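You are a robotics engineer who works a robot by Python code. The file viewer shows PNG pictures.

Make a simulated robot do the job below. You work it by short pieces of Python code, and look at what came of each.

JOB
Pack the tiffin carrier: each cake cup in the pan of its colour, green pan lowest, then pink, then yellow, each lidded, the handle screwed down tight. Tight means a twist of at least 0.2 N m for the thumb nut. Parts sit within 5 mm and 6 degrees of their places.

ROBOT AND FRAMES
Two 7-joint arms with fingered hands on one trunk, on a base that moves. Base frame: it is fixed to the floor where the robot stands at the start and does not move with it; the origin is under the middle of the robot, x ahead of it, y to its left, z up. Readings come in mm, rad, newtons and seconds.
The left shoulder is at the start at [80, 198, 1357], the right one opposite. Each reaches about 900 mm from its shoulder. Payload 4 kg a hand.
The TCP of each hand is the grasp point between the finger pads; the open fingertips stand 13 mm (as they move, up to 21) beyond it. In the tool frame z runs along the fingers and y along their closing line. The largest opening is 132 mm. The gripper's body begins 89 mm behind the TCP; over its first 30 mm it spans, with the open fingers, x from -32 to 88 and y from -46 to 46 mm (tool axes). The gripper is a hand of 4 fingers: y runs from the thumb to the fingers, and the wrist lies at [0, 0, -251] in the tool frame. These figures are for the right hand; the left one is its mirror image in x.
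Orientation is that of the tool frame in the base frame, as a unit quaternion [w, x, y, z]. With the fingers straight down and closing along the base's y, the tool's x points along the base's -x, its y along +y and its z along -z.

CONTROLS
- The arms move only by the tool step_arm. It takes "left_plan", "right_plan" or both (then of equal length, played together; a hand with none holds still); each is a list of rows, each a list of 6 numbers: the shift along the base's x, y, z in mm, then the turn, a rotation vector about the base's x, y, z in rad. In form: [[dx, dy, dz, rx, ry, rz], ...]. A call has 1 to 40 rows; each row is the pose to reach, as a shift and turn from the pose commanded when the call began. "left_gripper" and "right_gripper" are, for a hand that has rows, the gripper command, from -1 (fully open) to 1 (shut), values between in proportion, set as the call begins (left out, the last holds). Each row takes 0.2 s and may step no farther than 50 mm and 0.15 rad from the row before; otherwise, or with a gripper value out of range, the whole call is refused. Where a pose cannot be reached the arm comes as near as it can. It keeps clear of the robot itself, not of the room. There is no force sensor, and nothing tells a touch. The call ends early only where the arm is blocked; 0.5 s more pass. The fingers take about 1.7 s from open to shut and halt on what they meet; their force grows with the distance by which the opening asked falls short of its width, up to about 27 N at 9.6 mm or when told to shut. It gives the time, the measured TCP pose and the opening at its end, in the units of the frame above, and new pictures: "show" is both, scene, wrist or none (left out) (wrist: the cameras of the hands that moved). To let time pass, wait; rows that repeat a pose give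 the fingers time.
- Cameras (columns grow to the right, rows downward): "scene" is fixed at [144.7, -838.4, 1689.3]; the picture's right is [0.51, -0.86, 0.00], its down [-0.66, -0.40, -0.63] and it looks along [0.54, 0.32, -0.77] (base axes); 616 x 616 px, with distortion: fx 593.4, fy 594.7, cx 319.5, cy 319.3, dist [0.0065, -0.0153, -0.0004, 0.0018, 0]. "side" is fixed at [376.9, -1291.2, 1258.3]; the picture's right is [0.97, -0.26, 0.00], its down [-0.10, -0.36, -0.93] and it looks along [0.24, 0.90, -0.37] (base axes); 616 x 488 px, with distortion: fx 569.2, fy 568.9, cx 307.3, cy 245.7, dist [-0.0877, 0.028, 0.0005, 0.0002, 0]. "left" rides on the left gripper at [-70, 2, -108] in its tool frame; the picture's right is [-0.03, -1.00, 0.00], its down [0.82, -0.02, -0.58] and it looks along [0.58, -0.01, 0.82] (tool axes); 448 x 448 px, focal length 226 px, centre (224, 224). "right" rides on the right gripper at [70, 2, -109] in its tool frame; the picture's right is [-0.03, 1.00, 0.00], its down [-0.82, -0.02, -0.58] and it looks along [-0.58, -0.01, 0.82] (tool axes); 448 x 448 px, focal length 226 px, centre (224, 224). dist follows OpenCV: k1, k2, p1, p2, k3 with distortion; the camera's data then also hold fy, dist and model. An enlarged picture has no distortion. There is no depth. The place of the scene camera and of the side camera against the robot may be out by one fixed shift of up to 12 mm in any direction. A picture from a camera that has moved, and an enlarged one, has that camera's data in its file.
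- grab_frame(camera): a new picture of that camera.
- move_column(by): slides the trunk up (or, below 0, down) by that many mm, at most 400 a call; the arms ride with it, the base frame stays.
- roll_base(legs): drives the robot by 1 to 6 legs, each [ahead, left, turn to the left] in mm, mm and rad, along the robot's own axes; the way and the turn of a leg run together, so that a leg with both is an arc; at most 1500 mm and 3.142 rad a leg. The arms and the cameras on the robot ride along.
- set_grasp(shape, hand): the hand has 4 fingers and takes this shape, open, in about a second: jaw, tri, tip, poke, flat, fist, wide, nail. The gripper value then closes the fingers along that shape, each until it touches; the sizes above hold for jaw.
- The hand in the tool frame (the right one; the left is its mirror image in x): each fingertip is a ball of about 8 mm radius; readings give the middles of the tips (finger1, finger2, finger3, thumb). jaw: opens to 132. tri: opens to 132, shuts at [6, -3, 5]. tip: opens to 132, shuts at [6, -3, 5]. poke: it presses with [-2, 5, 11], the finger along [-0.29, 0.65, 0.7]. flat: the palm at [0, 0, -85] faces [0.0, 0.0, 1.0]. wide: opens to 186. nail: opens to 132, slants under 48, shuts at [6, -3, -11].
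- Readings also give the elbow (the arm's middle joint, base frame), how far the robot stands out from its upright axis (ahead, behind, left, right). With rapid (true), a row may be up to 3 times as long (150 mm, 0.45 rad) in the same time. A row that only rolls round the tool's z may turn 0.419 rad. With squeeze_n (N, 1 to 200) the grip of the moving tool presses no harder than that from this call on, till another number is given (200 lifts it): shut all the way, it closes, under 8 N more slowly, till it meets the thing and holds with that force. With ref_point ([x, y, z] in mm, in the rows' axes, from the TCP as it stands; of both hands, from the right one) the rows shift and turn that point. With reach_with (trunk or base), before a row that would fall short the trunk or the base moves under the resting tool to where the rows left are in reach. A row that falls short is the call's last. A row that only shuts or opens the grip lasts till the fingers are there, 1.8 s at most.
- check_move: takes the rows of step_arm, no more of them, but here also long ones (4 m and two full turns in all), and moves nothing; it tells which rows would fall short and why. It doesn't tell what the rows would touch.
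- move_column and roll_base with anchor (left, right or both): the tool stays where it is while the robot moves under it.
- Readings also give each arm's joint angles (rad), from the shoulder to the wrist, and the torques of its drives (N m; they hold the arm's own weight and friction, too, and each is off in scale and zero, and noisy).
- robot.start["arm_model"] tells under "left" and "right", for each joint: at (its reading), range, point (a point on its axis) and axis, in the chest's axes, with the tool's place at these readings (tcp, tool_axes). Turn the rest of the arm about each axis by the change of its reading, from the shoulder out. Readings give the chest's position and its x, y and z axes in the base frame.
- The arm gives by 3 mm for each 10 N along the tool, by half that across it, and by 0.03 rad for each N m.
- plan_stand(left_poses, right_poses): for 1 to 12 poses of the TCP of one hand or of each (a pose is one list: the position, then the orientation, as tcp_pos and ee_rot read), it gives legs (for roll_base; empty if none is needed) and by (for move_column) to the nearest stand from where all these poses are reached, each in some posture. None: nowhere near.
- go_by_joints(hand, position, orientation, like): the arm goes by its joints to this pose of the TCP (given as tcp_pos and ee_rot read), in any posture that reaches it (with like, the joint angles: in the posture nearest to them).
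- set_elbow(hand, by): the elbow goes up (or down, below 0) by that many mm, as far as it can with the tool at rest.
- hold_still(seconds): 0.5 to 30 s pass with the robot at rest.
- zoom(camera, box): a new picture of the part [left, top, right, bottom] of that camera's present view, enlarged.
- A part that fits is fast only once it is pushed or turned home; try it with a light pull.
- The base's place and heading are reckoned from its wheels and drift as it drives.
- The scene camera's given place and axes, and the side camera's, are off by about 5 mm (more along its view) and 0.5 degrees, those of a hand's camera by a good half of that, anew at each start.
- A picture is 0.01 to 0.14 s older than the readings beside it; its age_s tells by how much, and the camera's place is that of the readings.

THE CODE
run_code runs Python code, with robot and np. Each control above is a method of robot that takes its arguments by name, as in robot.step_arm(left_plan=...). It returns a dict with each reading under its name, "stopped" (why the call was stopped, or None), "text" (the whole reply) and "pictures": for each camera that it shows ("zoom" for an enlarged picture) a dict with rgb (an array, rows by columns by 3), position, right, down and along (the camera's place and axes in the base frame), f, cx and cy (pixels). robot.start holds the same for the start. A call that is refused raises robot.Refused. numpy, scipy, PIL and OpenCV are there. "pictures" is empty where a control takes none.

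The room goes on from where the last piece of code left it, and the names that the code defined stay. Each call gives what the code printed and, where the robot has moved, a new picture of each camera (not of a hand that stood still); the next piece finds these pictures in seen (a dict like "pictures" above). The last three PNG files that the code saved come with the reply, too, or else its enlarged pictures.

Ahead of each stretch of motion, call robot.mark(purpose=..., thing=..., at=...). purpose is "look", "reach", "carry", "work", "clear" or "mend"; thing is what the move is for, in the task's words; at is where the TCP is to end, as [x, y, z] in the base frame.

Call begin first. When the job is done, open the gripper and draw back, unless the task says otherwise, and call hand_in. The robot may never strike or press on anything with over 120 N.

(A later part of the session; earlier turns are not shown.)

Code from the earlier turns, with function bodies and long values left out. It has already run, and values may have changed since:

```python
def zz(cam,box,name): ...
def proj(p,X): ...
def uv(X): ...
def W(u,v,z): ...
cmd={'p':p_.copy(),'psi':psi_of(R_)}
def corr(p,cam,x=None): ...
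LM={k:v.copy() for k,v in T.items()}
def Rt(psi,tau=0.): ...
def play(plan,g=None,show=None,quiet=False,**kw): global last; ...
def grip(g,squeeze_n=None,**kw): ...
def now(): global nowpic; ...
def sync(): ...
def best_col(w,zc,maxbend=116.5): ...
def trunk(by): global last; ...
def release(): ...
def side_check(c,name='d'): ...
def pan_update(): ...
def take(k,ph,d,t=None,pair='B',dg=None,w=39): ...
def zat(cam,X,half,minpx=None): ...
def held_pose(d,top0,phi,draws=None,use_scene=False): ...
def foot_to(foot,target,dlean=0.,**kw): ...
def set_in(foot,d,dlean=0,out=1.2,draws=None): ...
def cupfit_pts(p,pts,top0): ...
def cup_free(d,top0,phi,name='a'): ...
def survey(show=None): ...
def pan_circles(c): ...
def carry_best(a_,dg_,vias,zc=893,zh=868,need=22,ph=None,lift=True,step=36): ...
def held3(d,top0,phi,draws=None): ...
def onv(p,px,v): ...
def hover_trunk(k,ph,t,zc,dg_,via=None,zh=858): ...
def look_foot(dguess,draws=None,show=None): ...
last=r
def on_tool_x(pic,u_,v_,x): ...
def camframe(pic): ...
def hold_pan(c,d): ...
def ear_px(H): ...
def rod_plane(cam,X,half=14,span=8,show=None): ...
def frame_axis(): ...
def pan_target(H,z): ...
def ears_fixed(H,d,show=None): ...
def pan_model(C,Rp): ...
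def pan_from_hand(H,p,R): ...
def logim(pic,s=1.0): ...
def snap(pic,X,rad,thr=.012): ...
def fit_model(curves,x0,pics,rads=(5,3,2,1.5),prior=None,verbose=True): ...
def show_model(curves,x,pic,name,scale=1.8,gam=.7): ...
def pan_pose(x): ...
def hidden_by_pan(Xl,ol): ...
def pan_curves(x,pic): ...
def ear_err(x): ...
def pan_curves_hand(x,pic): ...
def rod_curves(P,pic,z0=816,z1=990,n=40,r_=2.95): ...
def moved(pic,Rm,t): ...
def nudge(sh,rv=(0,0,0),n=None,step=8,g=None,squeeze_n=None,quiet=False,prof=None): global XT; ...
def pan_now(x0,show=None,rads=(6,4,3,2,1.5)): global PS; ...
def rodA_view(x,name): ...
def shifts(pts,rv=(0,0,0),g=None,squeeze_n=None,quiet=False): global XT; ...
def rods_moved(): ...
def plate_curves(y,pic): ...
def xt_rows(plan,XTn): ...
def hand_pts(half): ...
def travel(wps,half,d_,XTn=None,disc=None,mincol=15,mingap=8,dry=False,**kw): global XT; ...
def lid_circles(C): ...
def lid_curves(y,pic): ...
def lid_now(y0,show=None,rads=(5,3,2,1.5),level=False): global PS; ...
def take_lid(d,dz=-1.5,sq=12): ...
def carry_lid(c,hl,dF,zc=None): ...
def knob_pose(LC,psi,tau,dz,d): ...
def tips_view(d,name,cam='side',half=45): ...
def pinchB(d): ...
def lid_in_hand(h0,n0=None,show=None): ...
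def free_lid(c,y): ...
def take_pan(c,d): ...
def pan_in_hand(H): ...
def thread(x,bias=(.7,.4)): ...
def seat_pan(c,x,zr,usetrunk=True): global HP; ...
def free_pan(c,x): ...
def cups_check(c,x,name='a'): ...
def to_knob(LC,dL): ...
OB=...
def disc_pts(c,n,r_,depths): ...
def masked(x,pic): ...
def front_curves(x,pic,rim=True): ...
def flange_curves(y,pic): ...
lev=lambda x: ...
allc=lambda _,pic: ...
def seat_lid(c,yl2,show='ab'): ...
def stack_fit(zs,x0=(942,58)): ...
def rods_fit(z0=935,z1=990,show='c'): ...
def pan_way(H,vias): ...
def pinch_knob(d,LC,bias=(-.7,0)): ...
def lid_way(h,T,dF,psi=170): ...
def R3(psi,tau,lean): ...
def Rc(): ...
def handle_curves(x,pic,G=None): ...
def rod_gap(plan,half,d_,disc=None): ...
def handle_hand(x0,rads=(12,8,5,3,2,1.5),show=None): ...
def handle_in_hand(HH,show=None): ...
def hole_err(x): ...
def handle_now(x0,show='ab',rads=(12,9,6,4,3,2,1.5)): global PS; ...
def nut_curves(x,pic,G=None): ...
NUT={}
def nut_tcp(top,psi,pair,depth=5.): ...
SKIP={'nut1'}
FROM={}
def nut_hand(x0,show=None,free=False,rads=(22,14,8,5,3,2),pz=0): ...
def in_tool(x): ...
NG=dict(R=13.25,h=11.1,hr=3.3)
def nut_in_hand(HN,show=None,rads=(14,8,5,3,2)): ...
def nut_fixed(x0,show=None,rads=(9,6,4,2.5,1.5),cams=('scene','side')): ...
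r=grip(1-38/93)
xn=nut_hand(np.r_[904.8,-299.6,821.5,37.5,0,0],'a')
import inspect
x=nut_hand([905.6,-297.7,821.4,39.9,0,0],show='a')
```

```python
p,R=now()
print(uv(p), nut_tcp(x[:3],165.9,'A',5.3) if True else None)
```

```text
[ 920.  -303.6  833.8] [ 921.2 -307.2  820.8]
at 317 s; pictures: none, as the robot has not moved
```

```python
T=nut_tcp(W(*x[:3]),165.9,'A',5.3)
dlt=uv(T)-uv(p); print(dlt)
dlt[0]-=0.4
robot.mark(purpose='mend',thing='first thumb nut',at=[float(v) for v in T])
shifts([(dlt[0],dlt[1],-4),(dlt[0],dlt[1],-10),tuple(dlt)],rv=(0,0,np.radians(2.2)))
x=nut_hand([905.6,-297.7,821.4,39.9,0,0],show='a')
print(x, in_tool(x)[0], last['left_fingertips'], cmd)
```

```text
[  3.5   1.5 -12.9]
t 317.4 n 3 uvz [ 924.2 -303.2  820.9] err [ 1.1 -1.1  0.1] rot [ 0.3 -0.2 -0.2] w 37.6 chest 1423.2 None []
  servo [ 0.2 -0.  -1.2] [0.62, 13.73, 9.98, 7.06, 0.0, 0.04, 0.08]
  fit n 113 inl 0.87
[ 904.8 -297.9  820.4   40.    -0.    -0. ] [-18.8   1.1  -0.8] [[-18.4, 26.9, 4.4], [18.2, 26.7, 4.6], [17.5, -27.7, 6.4], [-17.6, -26.7, 4.7]] {'p': array([ 789.6, -565.8,  819.6]), 'psi': np.float64(163.73839724354386), 'tau': np.float64(0.0), 'lean': np.float64(0.0)}
at 317 s; pictures: scene, left, side, a.png
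```

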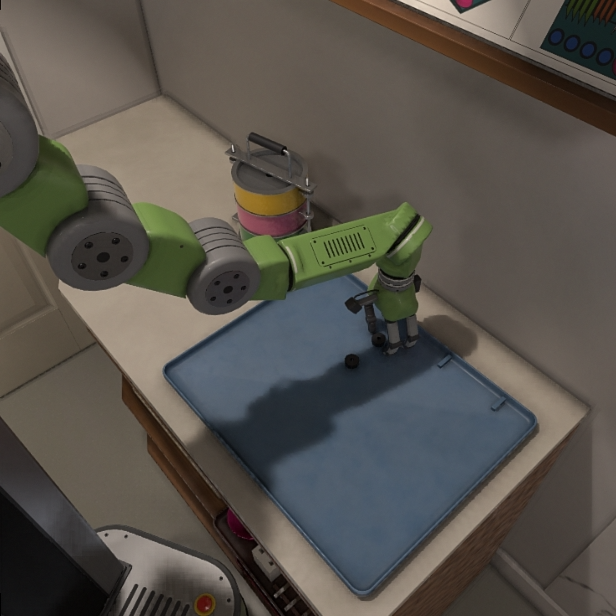

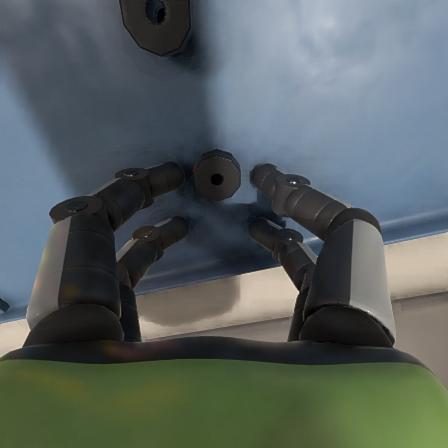

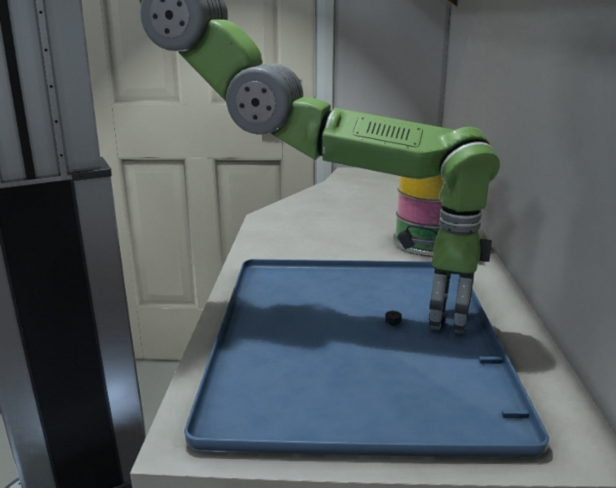

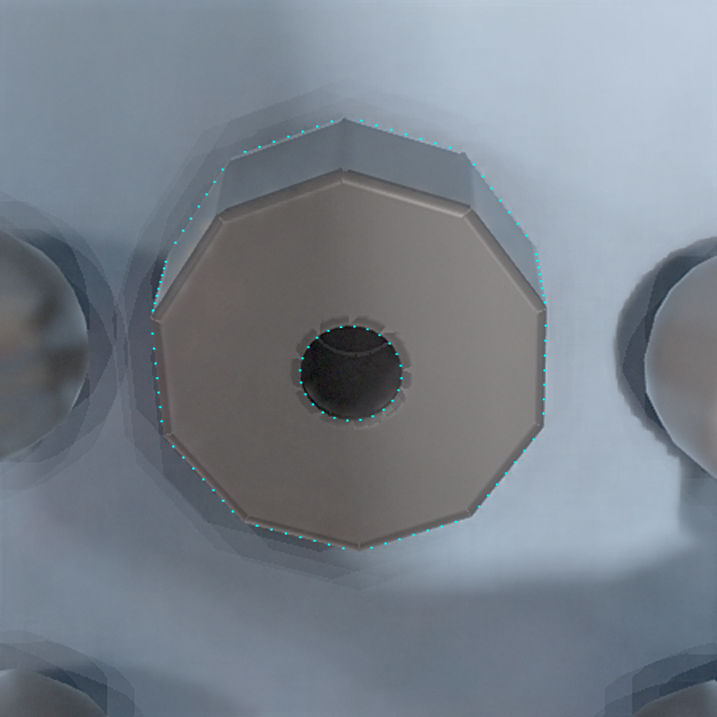

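```python
grip(1-16/93,squeeze_n=22)
x=nut_hand([904.8,-297.9,820.4,39.9,0,0],show='a',free=True)
print(x, in_tool(x)[0], last['left_fingertips'], last['left_gripper_width'])
```

```text
t 318.7 n 1 uvz [ 923.9 -303.3  820.8] err [ 0.7 -1.2  1.2] rot [ 0.3 -0.2 -0.2] w 18.7 chest 1423.2 None []
  fit n 112 inl 0.79
[ 905.4 -297.7  819.9   41.1    1.    -1.4] [-17.9   0.7  -0.3] [[-18.3, 18.0, 4.7], [17.8, 5.6, 0.8], [18.2, -5.3, 0.6], [-17.5, -18.1, 4.1]] 18.7
at 319 s; pictures: scene, left, side, a.png
```

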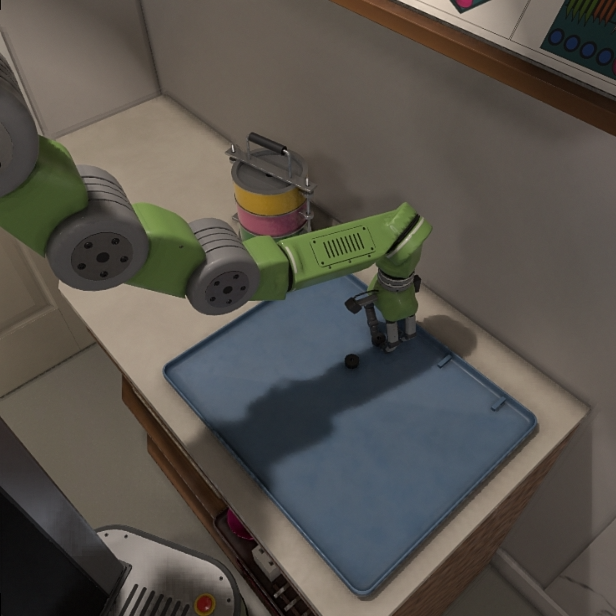

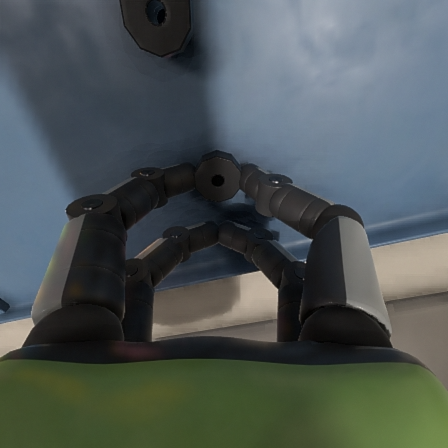

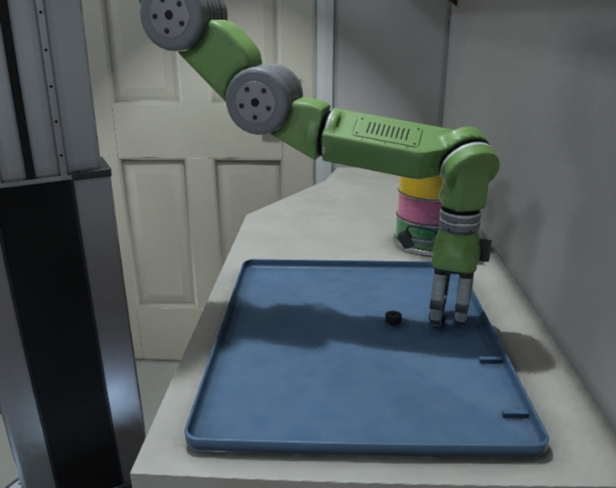

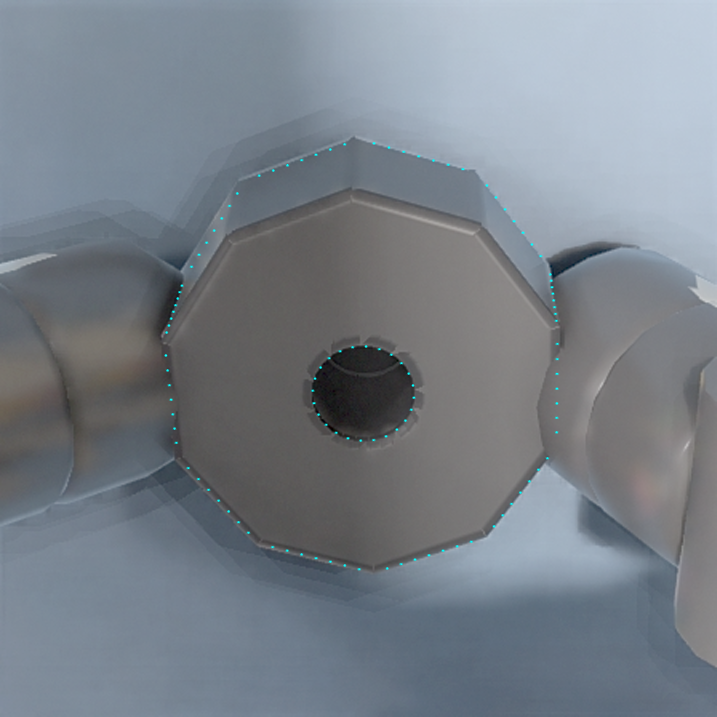

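```python
HN=in_tool(x); print(HN)
dB=W(-1.5,-5.5,-1.2); dN=W(-0.5,-2.6,1.3)
print(LM['rodB_top'], uv(LM['rodB_top']) )
p,R=now()
top=np.array(LM['rodB_top'])+np.array([0,0,15.4+6])
Th=top-Rt(163.7,0)@HN[0] if False else None
print(Rt(163.7,0), R)
print(SKIP, FROM, list(OB.keys()) if isinstance(OB,dict) else len(OB))
```

```text
(array([-17.9,   0.7,  -0.3]), array([[ 0.5, -0.8, -0. ],
       [-0.8, -0.5,  0. ],
       [-0. ,  0. , -1. ]]))
[ 909.9 -319.5  994.3] [963.9 -31.1 994.3]
[[ 0.8 -0.6 -0. ]
 [-0.6 -0.8  0. ]
 [-0.   0.  -1. ]] [[ 0.8 -0.6  0. ]
 [-0.6 -0.8  0. ]
 [ 0.  -0.  -1. ]]
{'nut1'} {} ['stack', 'nut1', 'nut2', 'grip0', 'grip1', 'grip2', 'grip3', 'grip4', 'grip5', 'grip6', 'grip7', 'grip8', 'grip9', 'grip10', 'grip11', 'grip12', 'grip13', 'grip14', 'grip15', 'grip16', 'post-1', 'end-1', 'post1', 'end1']
at 319 s; pictures: none, as the robot has not moved
```

```python
print(OB['stack'], OB['post-1'], OB['end-1'])
Th=top-Rt(163.7,0)@HN[0]-dB
print(uv(Th))
p0=cmd['p'].copy()
wps=[(p0+np.array([0,0,45]),163.7,0),(W(962,-150,1005),163.7,0),(Th+W(-3,-22,6),163.7,0),(Th,163.7,0)]
r=travel(wps,18,dB,XTn=W(0.3,-0.1,0),dry=True)
```

```text
[None, 79, 973.5] [array([ 911.7, -278.1,  978.2]), 4, 1035] [array([ 908.9, -322. ,  978.3]), 15, 978.2]
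[ 982.8  -30.  1016.6]
  rows 12 {'col': 143.0, 'err': 0.0, 'speed': 0.59, 'q6': 2.37, 'elbow': 1149.0} rod gap ((7.5, 'post-1', 11), 24.5, [(8.2, 'grip0', 11), (9.1, 'rodB_top', 10)]) every row is in reach
at 319 s; pictures: scene, side
```

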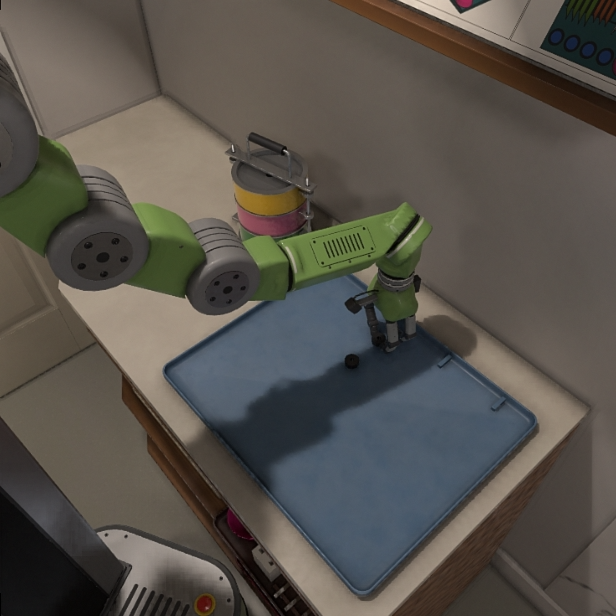

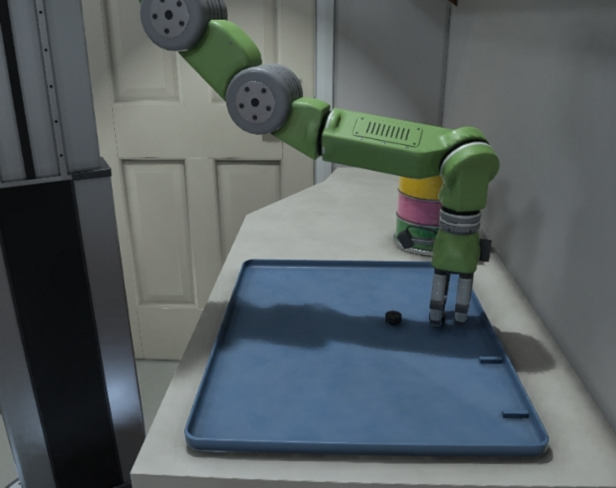

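```python
robot.mark(purpose='carry',thing='first thumb nut',at=[float(v) for v in Th])
shifts([(0,0,6),(0,0,20),(1,3,45)])
r=nut_in_hand(HN,show='a'); print(r, last['left_fingertips'])
```

```text
t 319.8 n 3 uvz [ 924.7 -301.8  864. ] err [ 0.5 -2.7 -0.6] rot [ 0.3 -0.3 -0.2] w 18.8 chest 1423.2 None []
  servo [ 0.4  0.2 -2. ] [1.21, 14.32, 9.85, 6.79, -0.14, 0.17, 0.03]
  fit n 113 inl 0.88
  nut in hand [-18.41, 0.45, -0.41] change [-0.38, 0.38, 0.09, -0.38, -0.18, -0.38] tilt [ 0.9 -1.7]
((array([-18.4,   0.5,  -0.4]), array([[ 0.5, -0.8, -0. ],
       [-0.8, -0.5,  0. ],
       [-0. ,  0. , -1. ]])), array([ 906.8, -294.2,  863. ,   40.8,    0.9,   -1.7])) [[-18.3, 19.3, 4.9], [17.7, 11.5, 2.7], [17.3, -9.8, 3.1], [-17.7, -18.3, 5.2]]
at 320 s; pictures: scene, left, side, a.png
```

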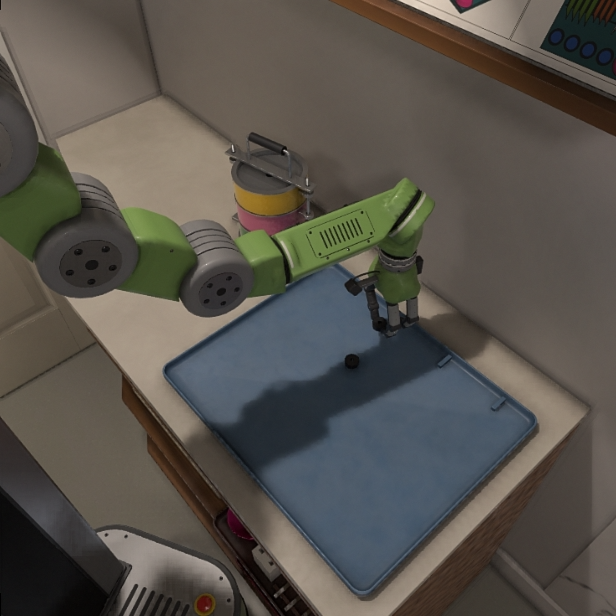

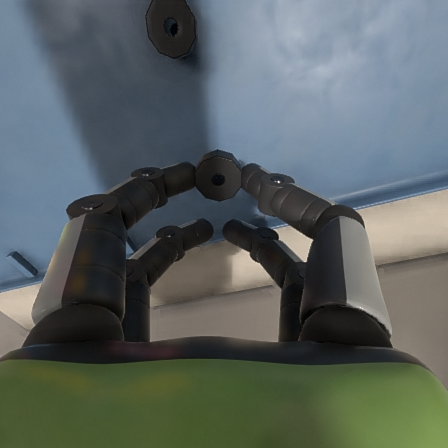

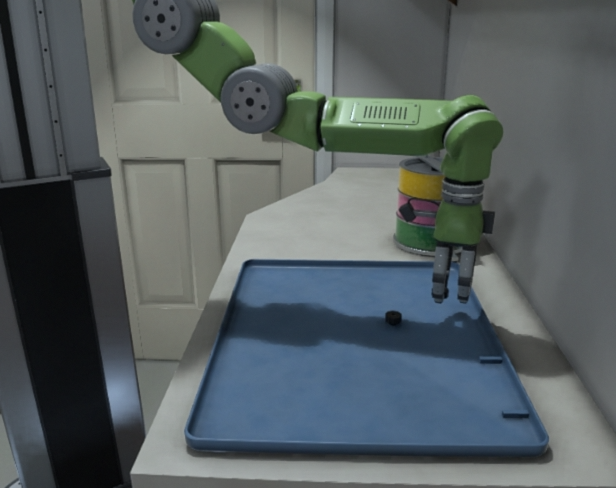

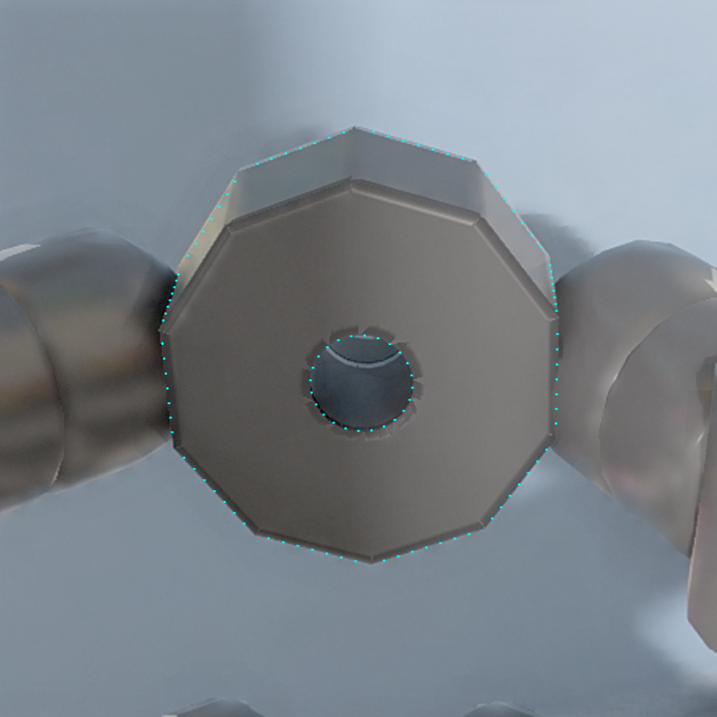

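```python
HN=r[0]
Th=top-Rt(163.7,0)@HN[0]-dB
wps=[(W(962,-150,1005),163.7,0),(Th+W(-3,-22,6),163.7,0),(Th,163.7,0)]
travel(wps,19,dB,XTn=W(0.3,-0.1,0),mingap=6)
r=nut_in_hand(HN,show='a'); print(r[1], last['left_fingertips'])
```

```text
rows 11 {'col': 144.0, 'err': 0.0, 'speed': 0.57, 'q6': 2.37, 'elbow': 1151.0} rod gap ((8.0, 'post-1', 10), 24.1, [(8.6, 'grip0', 10), (9.1, 'rodB_top', 9)]) every row is in reach
t 322.7 n 11 uvz [ 983.8  -31.6 1019.8] err [ 0.7 -1.2  3.3] rot [ 0.8 -0.2 -0.2] w 16.6 chest 1422.9 None []
  servo [0.8 0.5 2.4] col 167 [1.35, 0.6, 0.48, 0.74, 2.31, 2.26, 0.16]
  fit n 113 inl 0.77
  nut in hand [-18.43, 0.09, -0.41] change [0.08, 0.35, 0.01, 0.57, -1.8, 1.09] tilt [-0.5 -0.6]
[ 966.3  -24.7 1019.3   41.2   -0.5   -0.6] [[-18.3, 19.3, 4.9], [17.8, 10.1, 2.7], [17.3, -9.8, 3.1], [-17.9, -17.7, 6.0]]
at 323 s; pictures: scene, left, side, a.png
```

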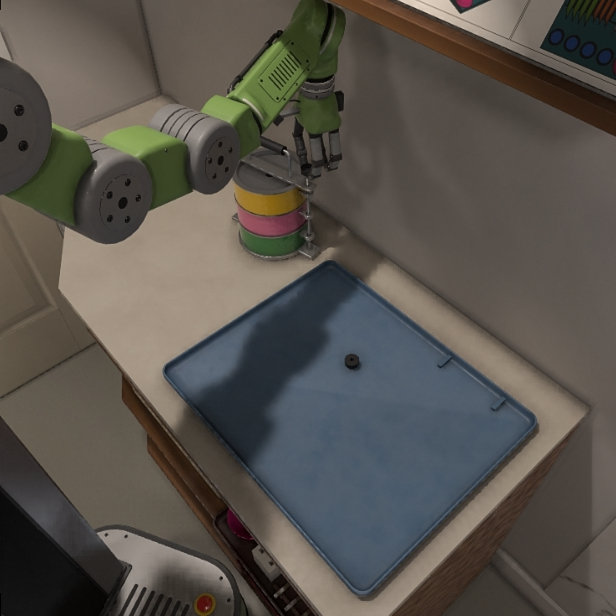

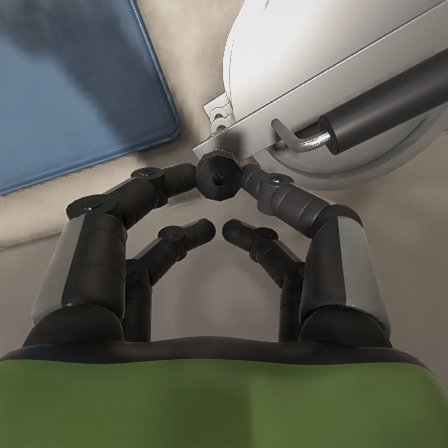

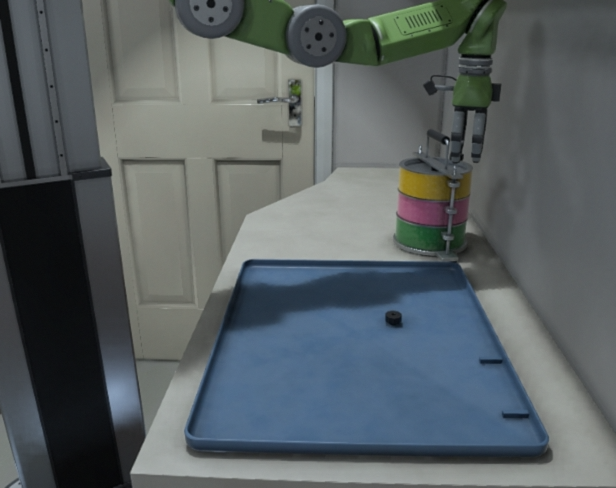

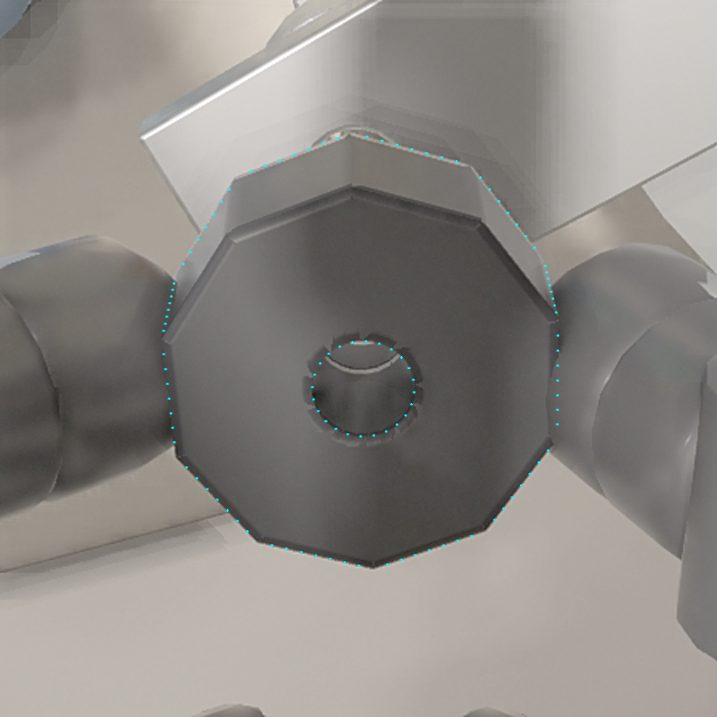

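```python
HN=r[0]
Xc=np.array(LM['rodB_top'])+np.array([0,0,8])
from PIL import Image, ImageDraw
ims=[]
for cam in ('scene','side'):
    pic=corr(zat(cam,Xc,32),cam)
    im=Image.fromarray(pic['rgb']); 
    a=np.asarray(im).astype(float); a=255*(a/255)**0.6
    im=Image.fromarray(a.astype(np.uint8)); im.save(cam[:2]+'.png'); print(im.size)
```

```text
(616, 616)
(616, 488)
at 323 s; pictures: sc.png, si.png
```

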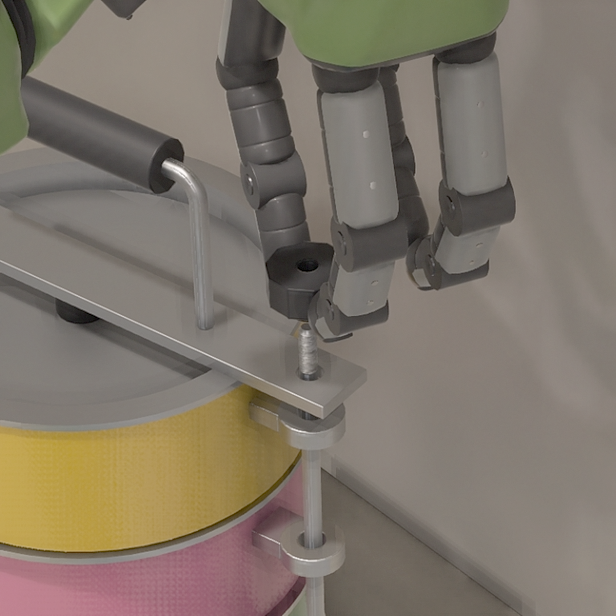

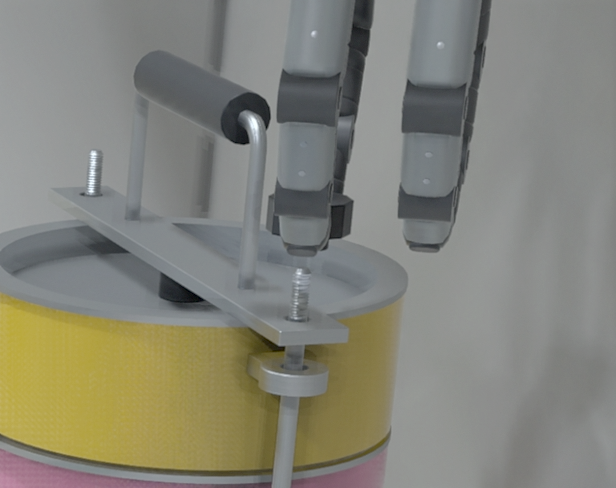

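```python
x0=[r[1][0]-1.5,r[1][1]-5.5,r[1][2]-1.2,41.2]
xf=nut_fixed(x0,show='n')
print(xf)
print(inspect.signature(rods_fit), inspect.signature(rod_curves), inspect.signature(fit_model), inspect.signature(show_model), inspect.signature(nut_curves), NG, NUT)
```

```text
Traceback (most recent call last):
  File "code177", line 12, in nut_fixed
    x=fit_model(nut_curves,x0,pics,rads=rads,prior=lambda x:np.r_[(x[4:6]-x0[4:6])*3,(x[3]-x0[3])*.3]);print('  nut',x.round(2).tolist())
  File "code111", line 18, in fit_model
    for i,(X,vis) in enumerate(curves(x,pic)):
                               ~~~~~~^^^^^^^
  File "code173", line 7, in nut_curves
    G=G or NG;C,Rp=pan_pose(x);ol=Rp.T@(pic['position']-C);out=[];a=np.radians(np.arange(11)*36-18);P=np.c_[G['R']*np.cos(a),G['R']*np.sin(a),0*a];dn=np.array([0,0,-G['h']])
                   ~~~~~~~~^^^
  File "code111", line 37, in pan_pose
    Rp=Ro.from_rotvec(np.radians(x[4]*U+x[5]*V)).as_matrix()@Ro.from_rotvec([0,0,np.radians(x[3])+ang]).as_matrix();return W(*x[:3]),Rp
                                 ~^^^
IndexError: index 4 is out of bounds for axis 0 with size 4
at 323 s; pictures: 3257_zoom.png, 3259_zoom.png
```

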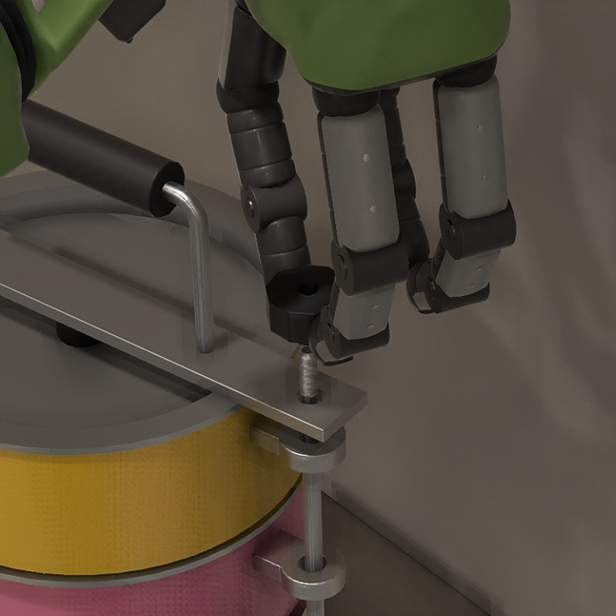

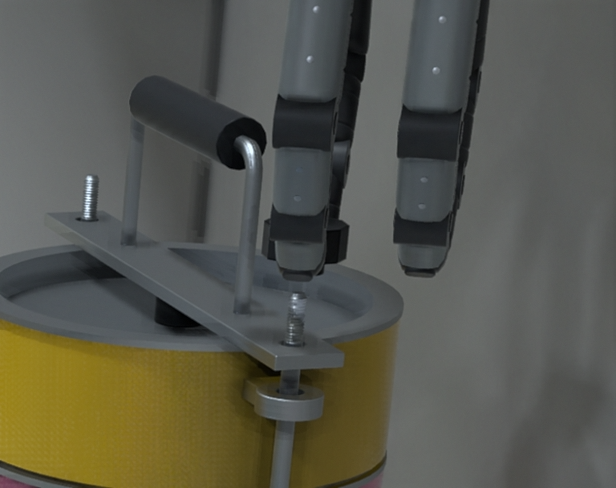

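```python
x0=np.array([r[1][0]-1.5,r[1][1]-5.5,r[1][2]-1.2,41.2,0,0])
xf=nut_fixed(x0)
print(xf)
def big(cam,Xc,half,marks,name,scale=3,gam=0.6,crop=None):
    pic=corr(zat(cam,Xc,half),cam)
    a=255*(pic['rgb']/255.)**gam
    im=Image.fromarray(a.astype(np.uint8))
    c=proj(pic,np.array([Xc]))[0] if True else None
    k=crop or 110
    box=(int(c[0]-k),int(c[1]-k),int(c[0]+k),int(c[1]+k))
    sc=880/(2*k)
    im=im.crop(box).resize((880,880),Image.LANCZOS); dr=ImageDraw.Draw(im)
    for P,col in marks:
        for q in proj(pic,np.atleast_2d(P)):
            xx=(q[0]+0.5-box[0])*sc;yy=(q[1]+0.5-box[1])*sc
            dr.ellipse([xx-1.5,yy-1.5,xx+1.5,yy+1.5],fill=col)
    im.save(name+'.png'); return pic
def ring(C,r_,n=24):
    a=np.linspace(0,2*np.pi,n,endpoint=False); return np.array(C)+np.c_[r_*np.cos(a),r_*np.sin(a),0*a]
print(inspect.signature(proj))
B=np.array(LM['rodB_top'])
for cam in ('scene','side'):
    pic=corr(zat(cam,B+[0,0,8],32),cam)
    mk=[(X[vis] if vis is not None and not np.isscalar(vis) else X,'cyan') for X,vis in nut_curves(xf,pic)]
    mk+=[(ring(B,1.8,10),'red'),(ring(B-[0,0,16.2],2.75,12),'red'),(np.array([B+[0,0,z] for z in range(-16,30,2)]),'yellow')]
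    big(cam,B+[0,0,8],32,mk,cam[:2],crop=90)
```

```text
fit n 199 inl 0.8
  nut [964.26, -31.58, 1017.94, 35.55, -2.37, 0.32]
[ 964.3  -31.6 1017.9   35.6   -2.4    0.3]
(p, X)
at 323 s; pictures: sc.png, si.png
```

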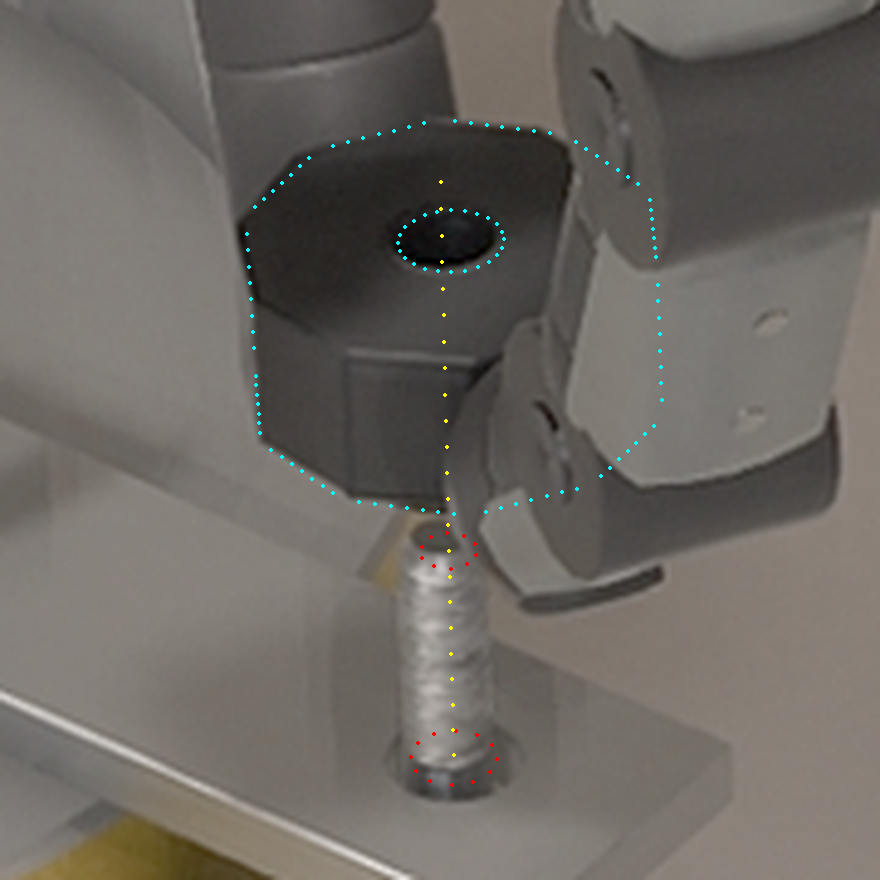

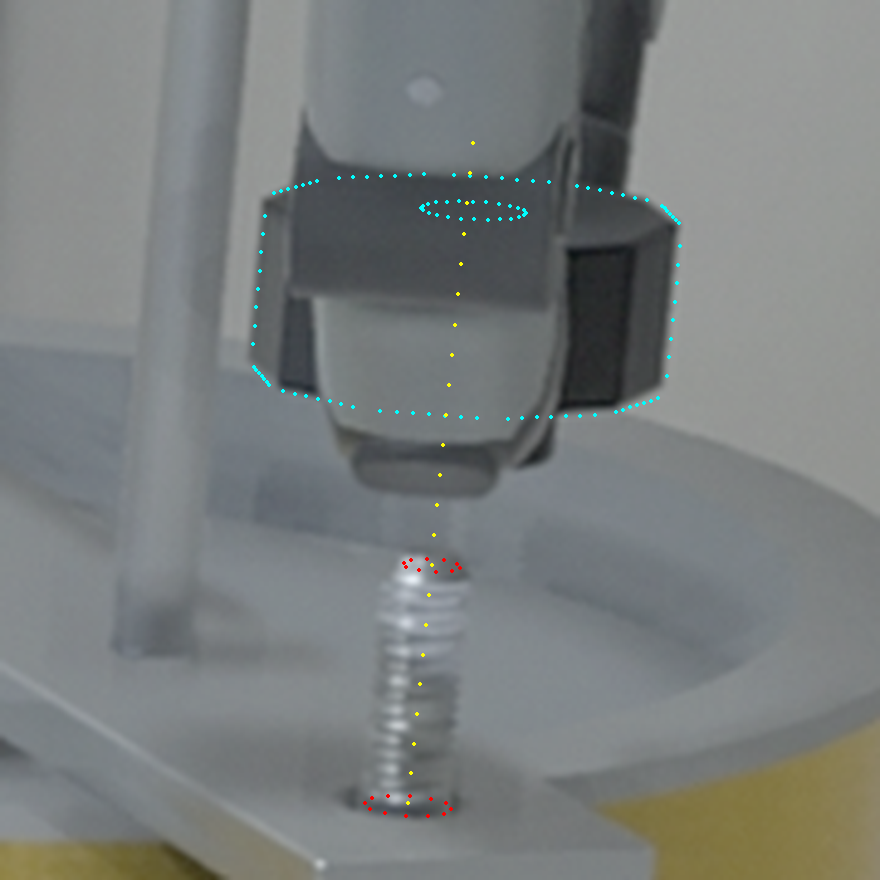

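```python
tq0=np.array(last['left_joint torques'])
robot.mark(purpose='carry',thing='first thumb nut',at=[float(v) for v in cmd['p']+W(-0.6,0.55,-9)])
shifts([(-0.6,0.55,-3),(-0.6,0.55,-6.5),(-0.6,0.55,-9)])
r=nut_in_hand(HN,show='a'); print(r[1], last['left_fingertips'])
def look_nut(B,xg,names=('sc','si'),fit=True,crop=90,dz=4):
    xf=nut_fixed(np.array(xg,float)) if fit else np.array(xg,float)
    for cam,nm in zip(('scene','side'),names):
        pic=corr(zat(cam,B+[0,0,dz],32),cam)
        mk=[(X[vis] if vis is not None and not np.isscalar(vis) else X,'cyan') for X,vis in nut_curves(xf,pic)]
        mk+=[(ring(B,1.8,10),'red'),(ring(B-[0,0,16.2],2.75,12),'red'),(np.array([B+[0,0,z] for z in range(-16,30,2)]),'yellow')]
        big(cam,B+[0,0,dz],32,mk,nm,crop=crop)
    return xf
xf=look_nut(B,[963.6,-30.8,r[1][2]-1.4,41,0,0])
```

```text
t 324.5 n 3 uvz [ 985.1  -29.9 1010.4] err [ 1.7 -0.5  0.5] rot [ 0.8 -0.2 -0.2] w 17.0 chest 1422.9 None []
  servo [ 1.  -1.5 -0.5] [0.4, 17.4, 11.51, 6.86, 0.07, 0.2, 0.09]
  fit n 113 inl 0.81
  nut in hand [-18.55, 0.4, -0.42] change [-0.2, -0.26, 0.0, -0.19, 1.51, -0.65] tilt [ 1.1 -1.3]
[ 966.4  -26.  1009.8   41.     1.1   -1.3] [[-18.3, 19.3, 4.9], [17.8, 10.1, 2.7], [17.3, -9.8, 3.1], [-17.9, -17.7, 6.0]]
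  fit n 208 inl 0.79
  nut [963.63, -31.44, 1008.34, 35.45, -1.37, -0.01]
at 325 s; pictures: scene, left, side, a.png, sc.png, si.png
```

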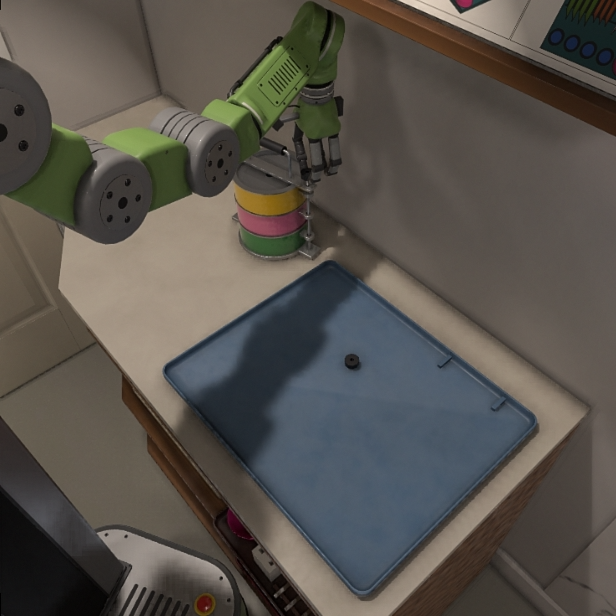

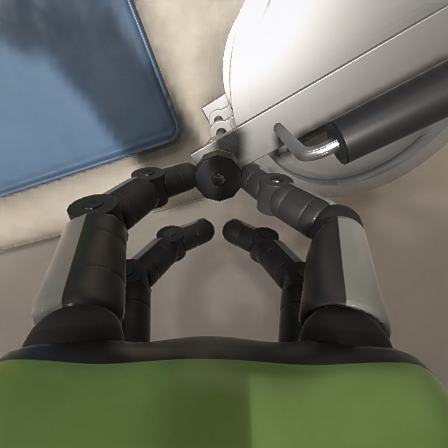

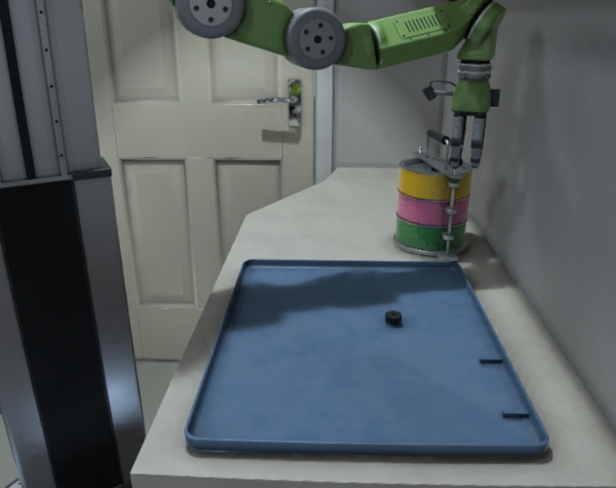

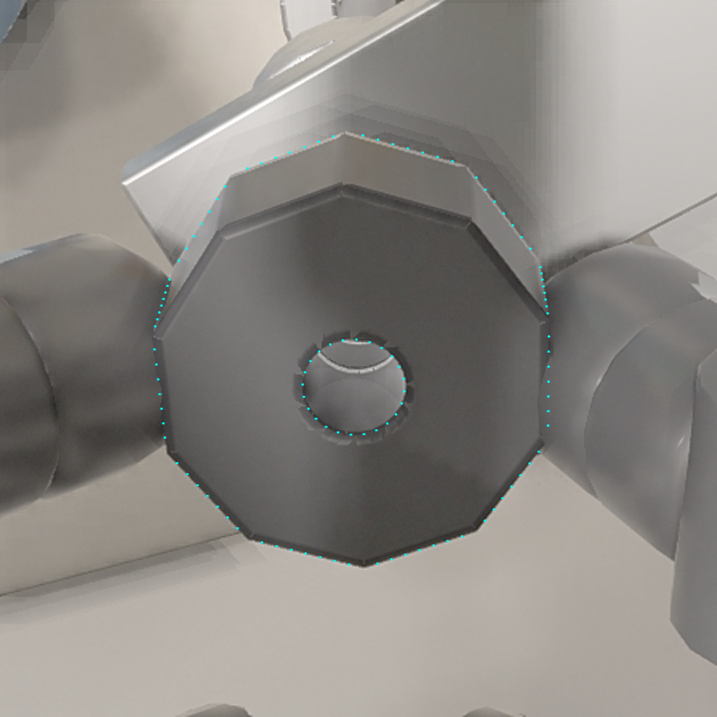

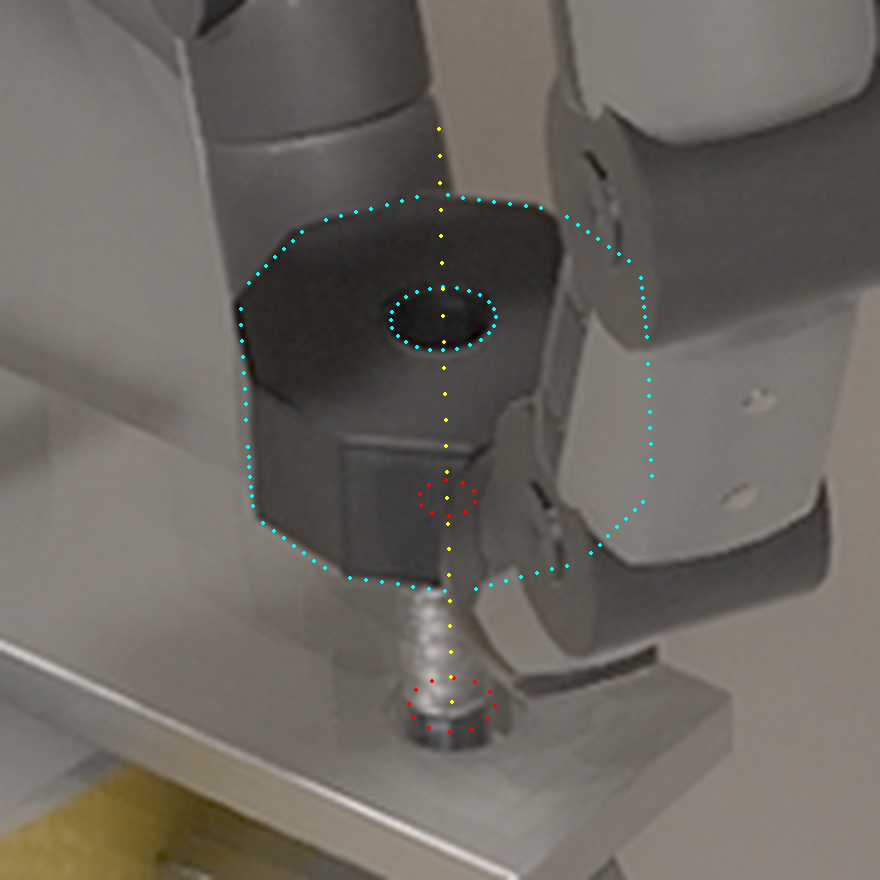

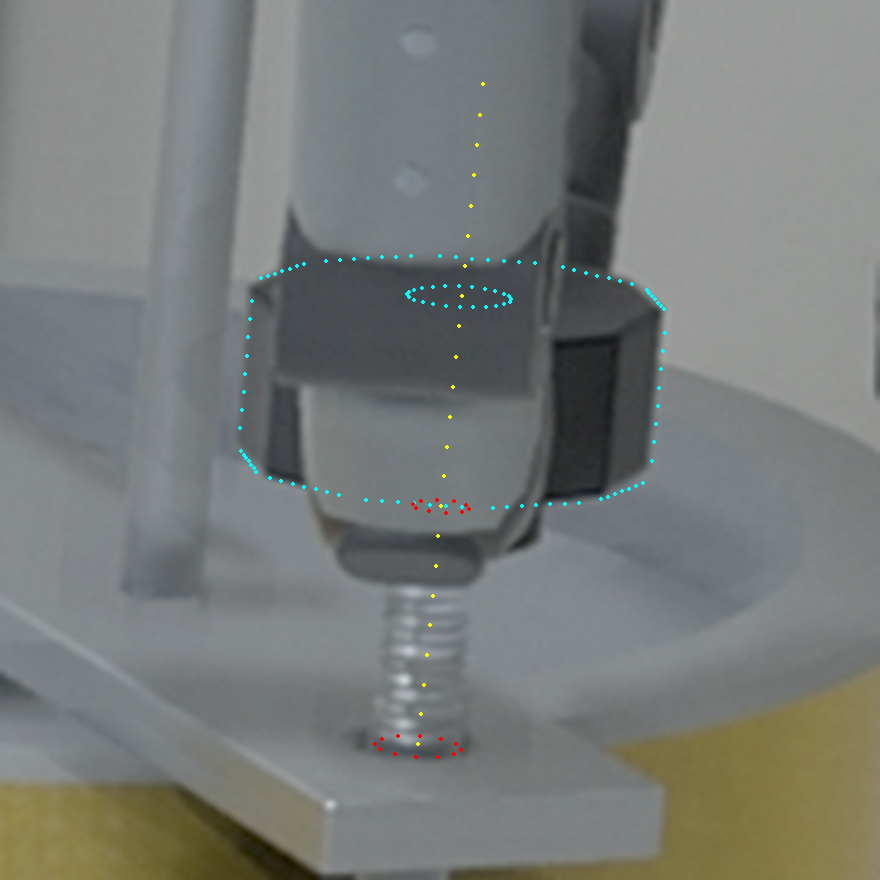

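```python
HN=r[0]
shifts([(0,0.2,-2),(0,0.2,-4)])
r=nut_in_hand(HN,show='a'); print(r[1], last['left_fingertips'])
xf=look_nut(B,[963.6,-31.2,r[1][2]-1.4,41,0,0])
```

```text
t 325.4 n 2 uvz [ 983.6  -31.1 1006.4] err [-0.8 -0.4  1. ] rot [ 0.8 -0.2 -0.2] w 16.9 chest 1422.9 None []
  servo [-1.7 -0.4  0.1] [0.26, 17.3, 10.86, 6.26, 0.3, 0.46, 0.1]
  fit n 113 inl 0.8
  nut in hand [-18.58, -0.44, -0.61] change [0.21, 0.81, 0.2, 0.36, -0.59, -0.28] tilt [ 0.4 -1.6]
[ 965.   -25.4 1006.2   41.3    0.4   -1.6] [[-17.4, 16.7, 5.3], [18.3, 8.5, 1.5], [18.3, -8.0, 1.7], [-18.4, -18.6, 6.3]]
  fit n 205 inl 0.73
  nut [963.25, -31.31, 1005.22, 37.36, -3.25, -0.09]
at 325 s; pictures: scene, left, side, a.png, sc.png, si.png
```

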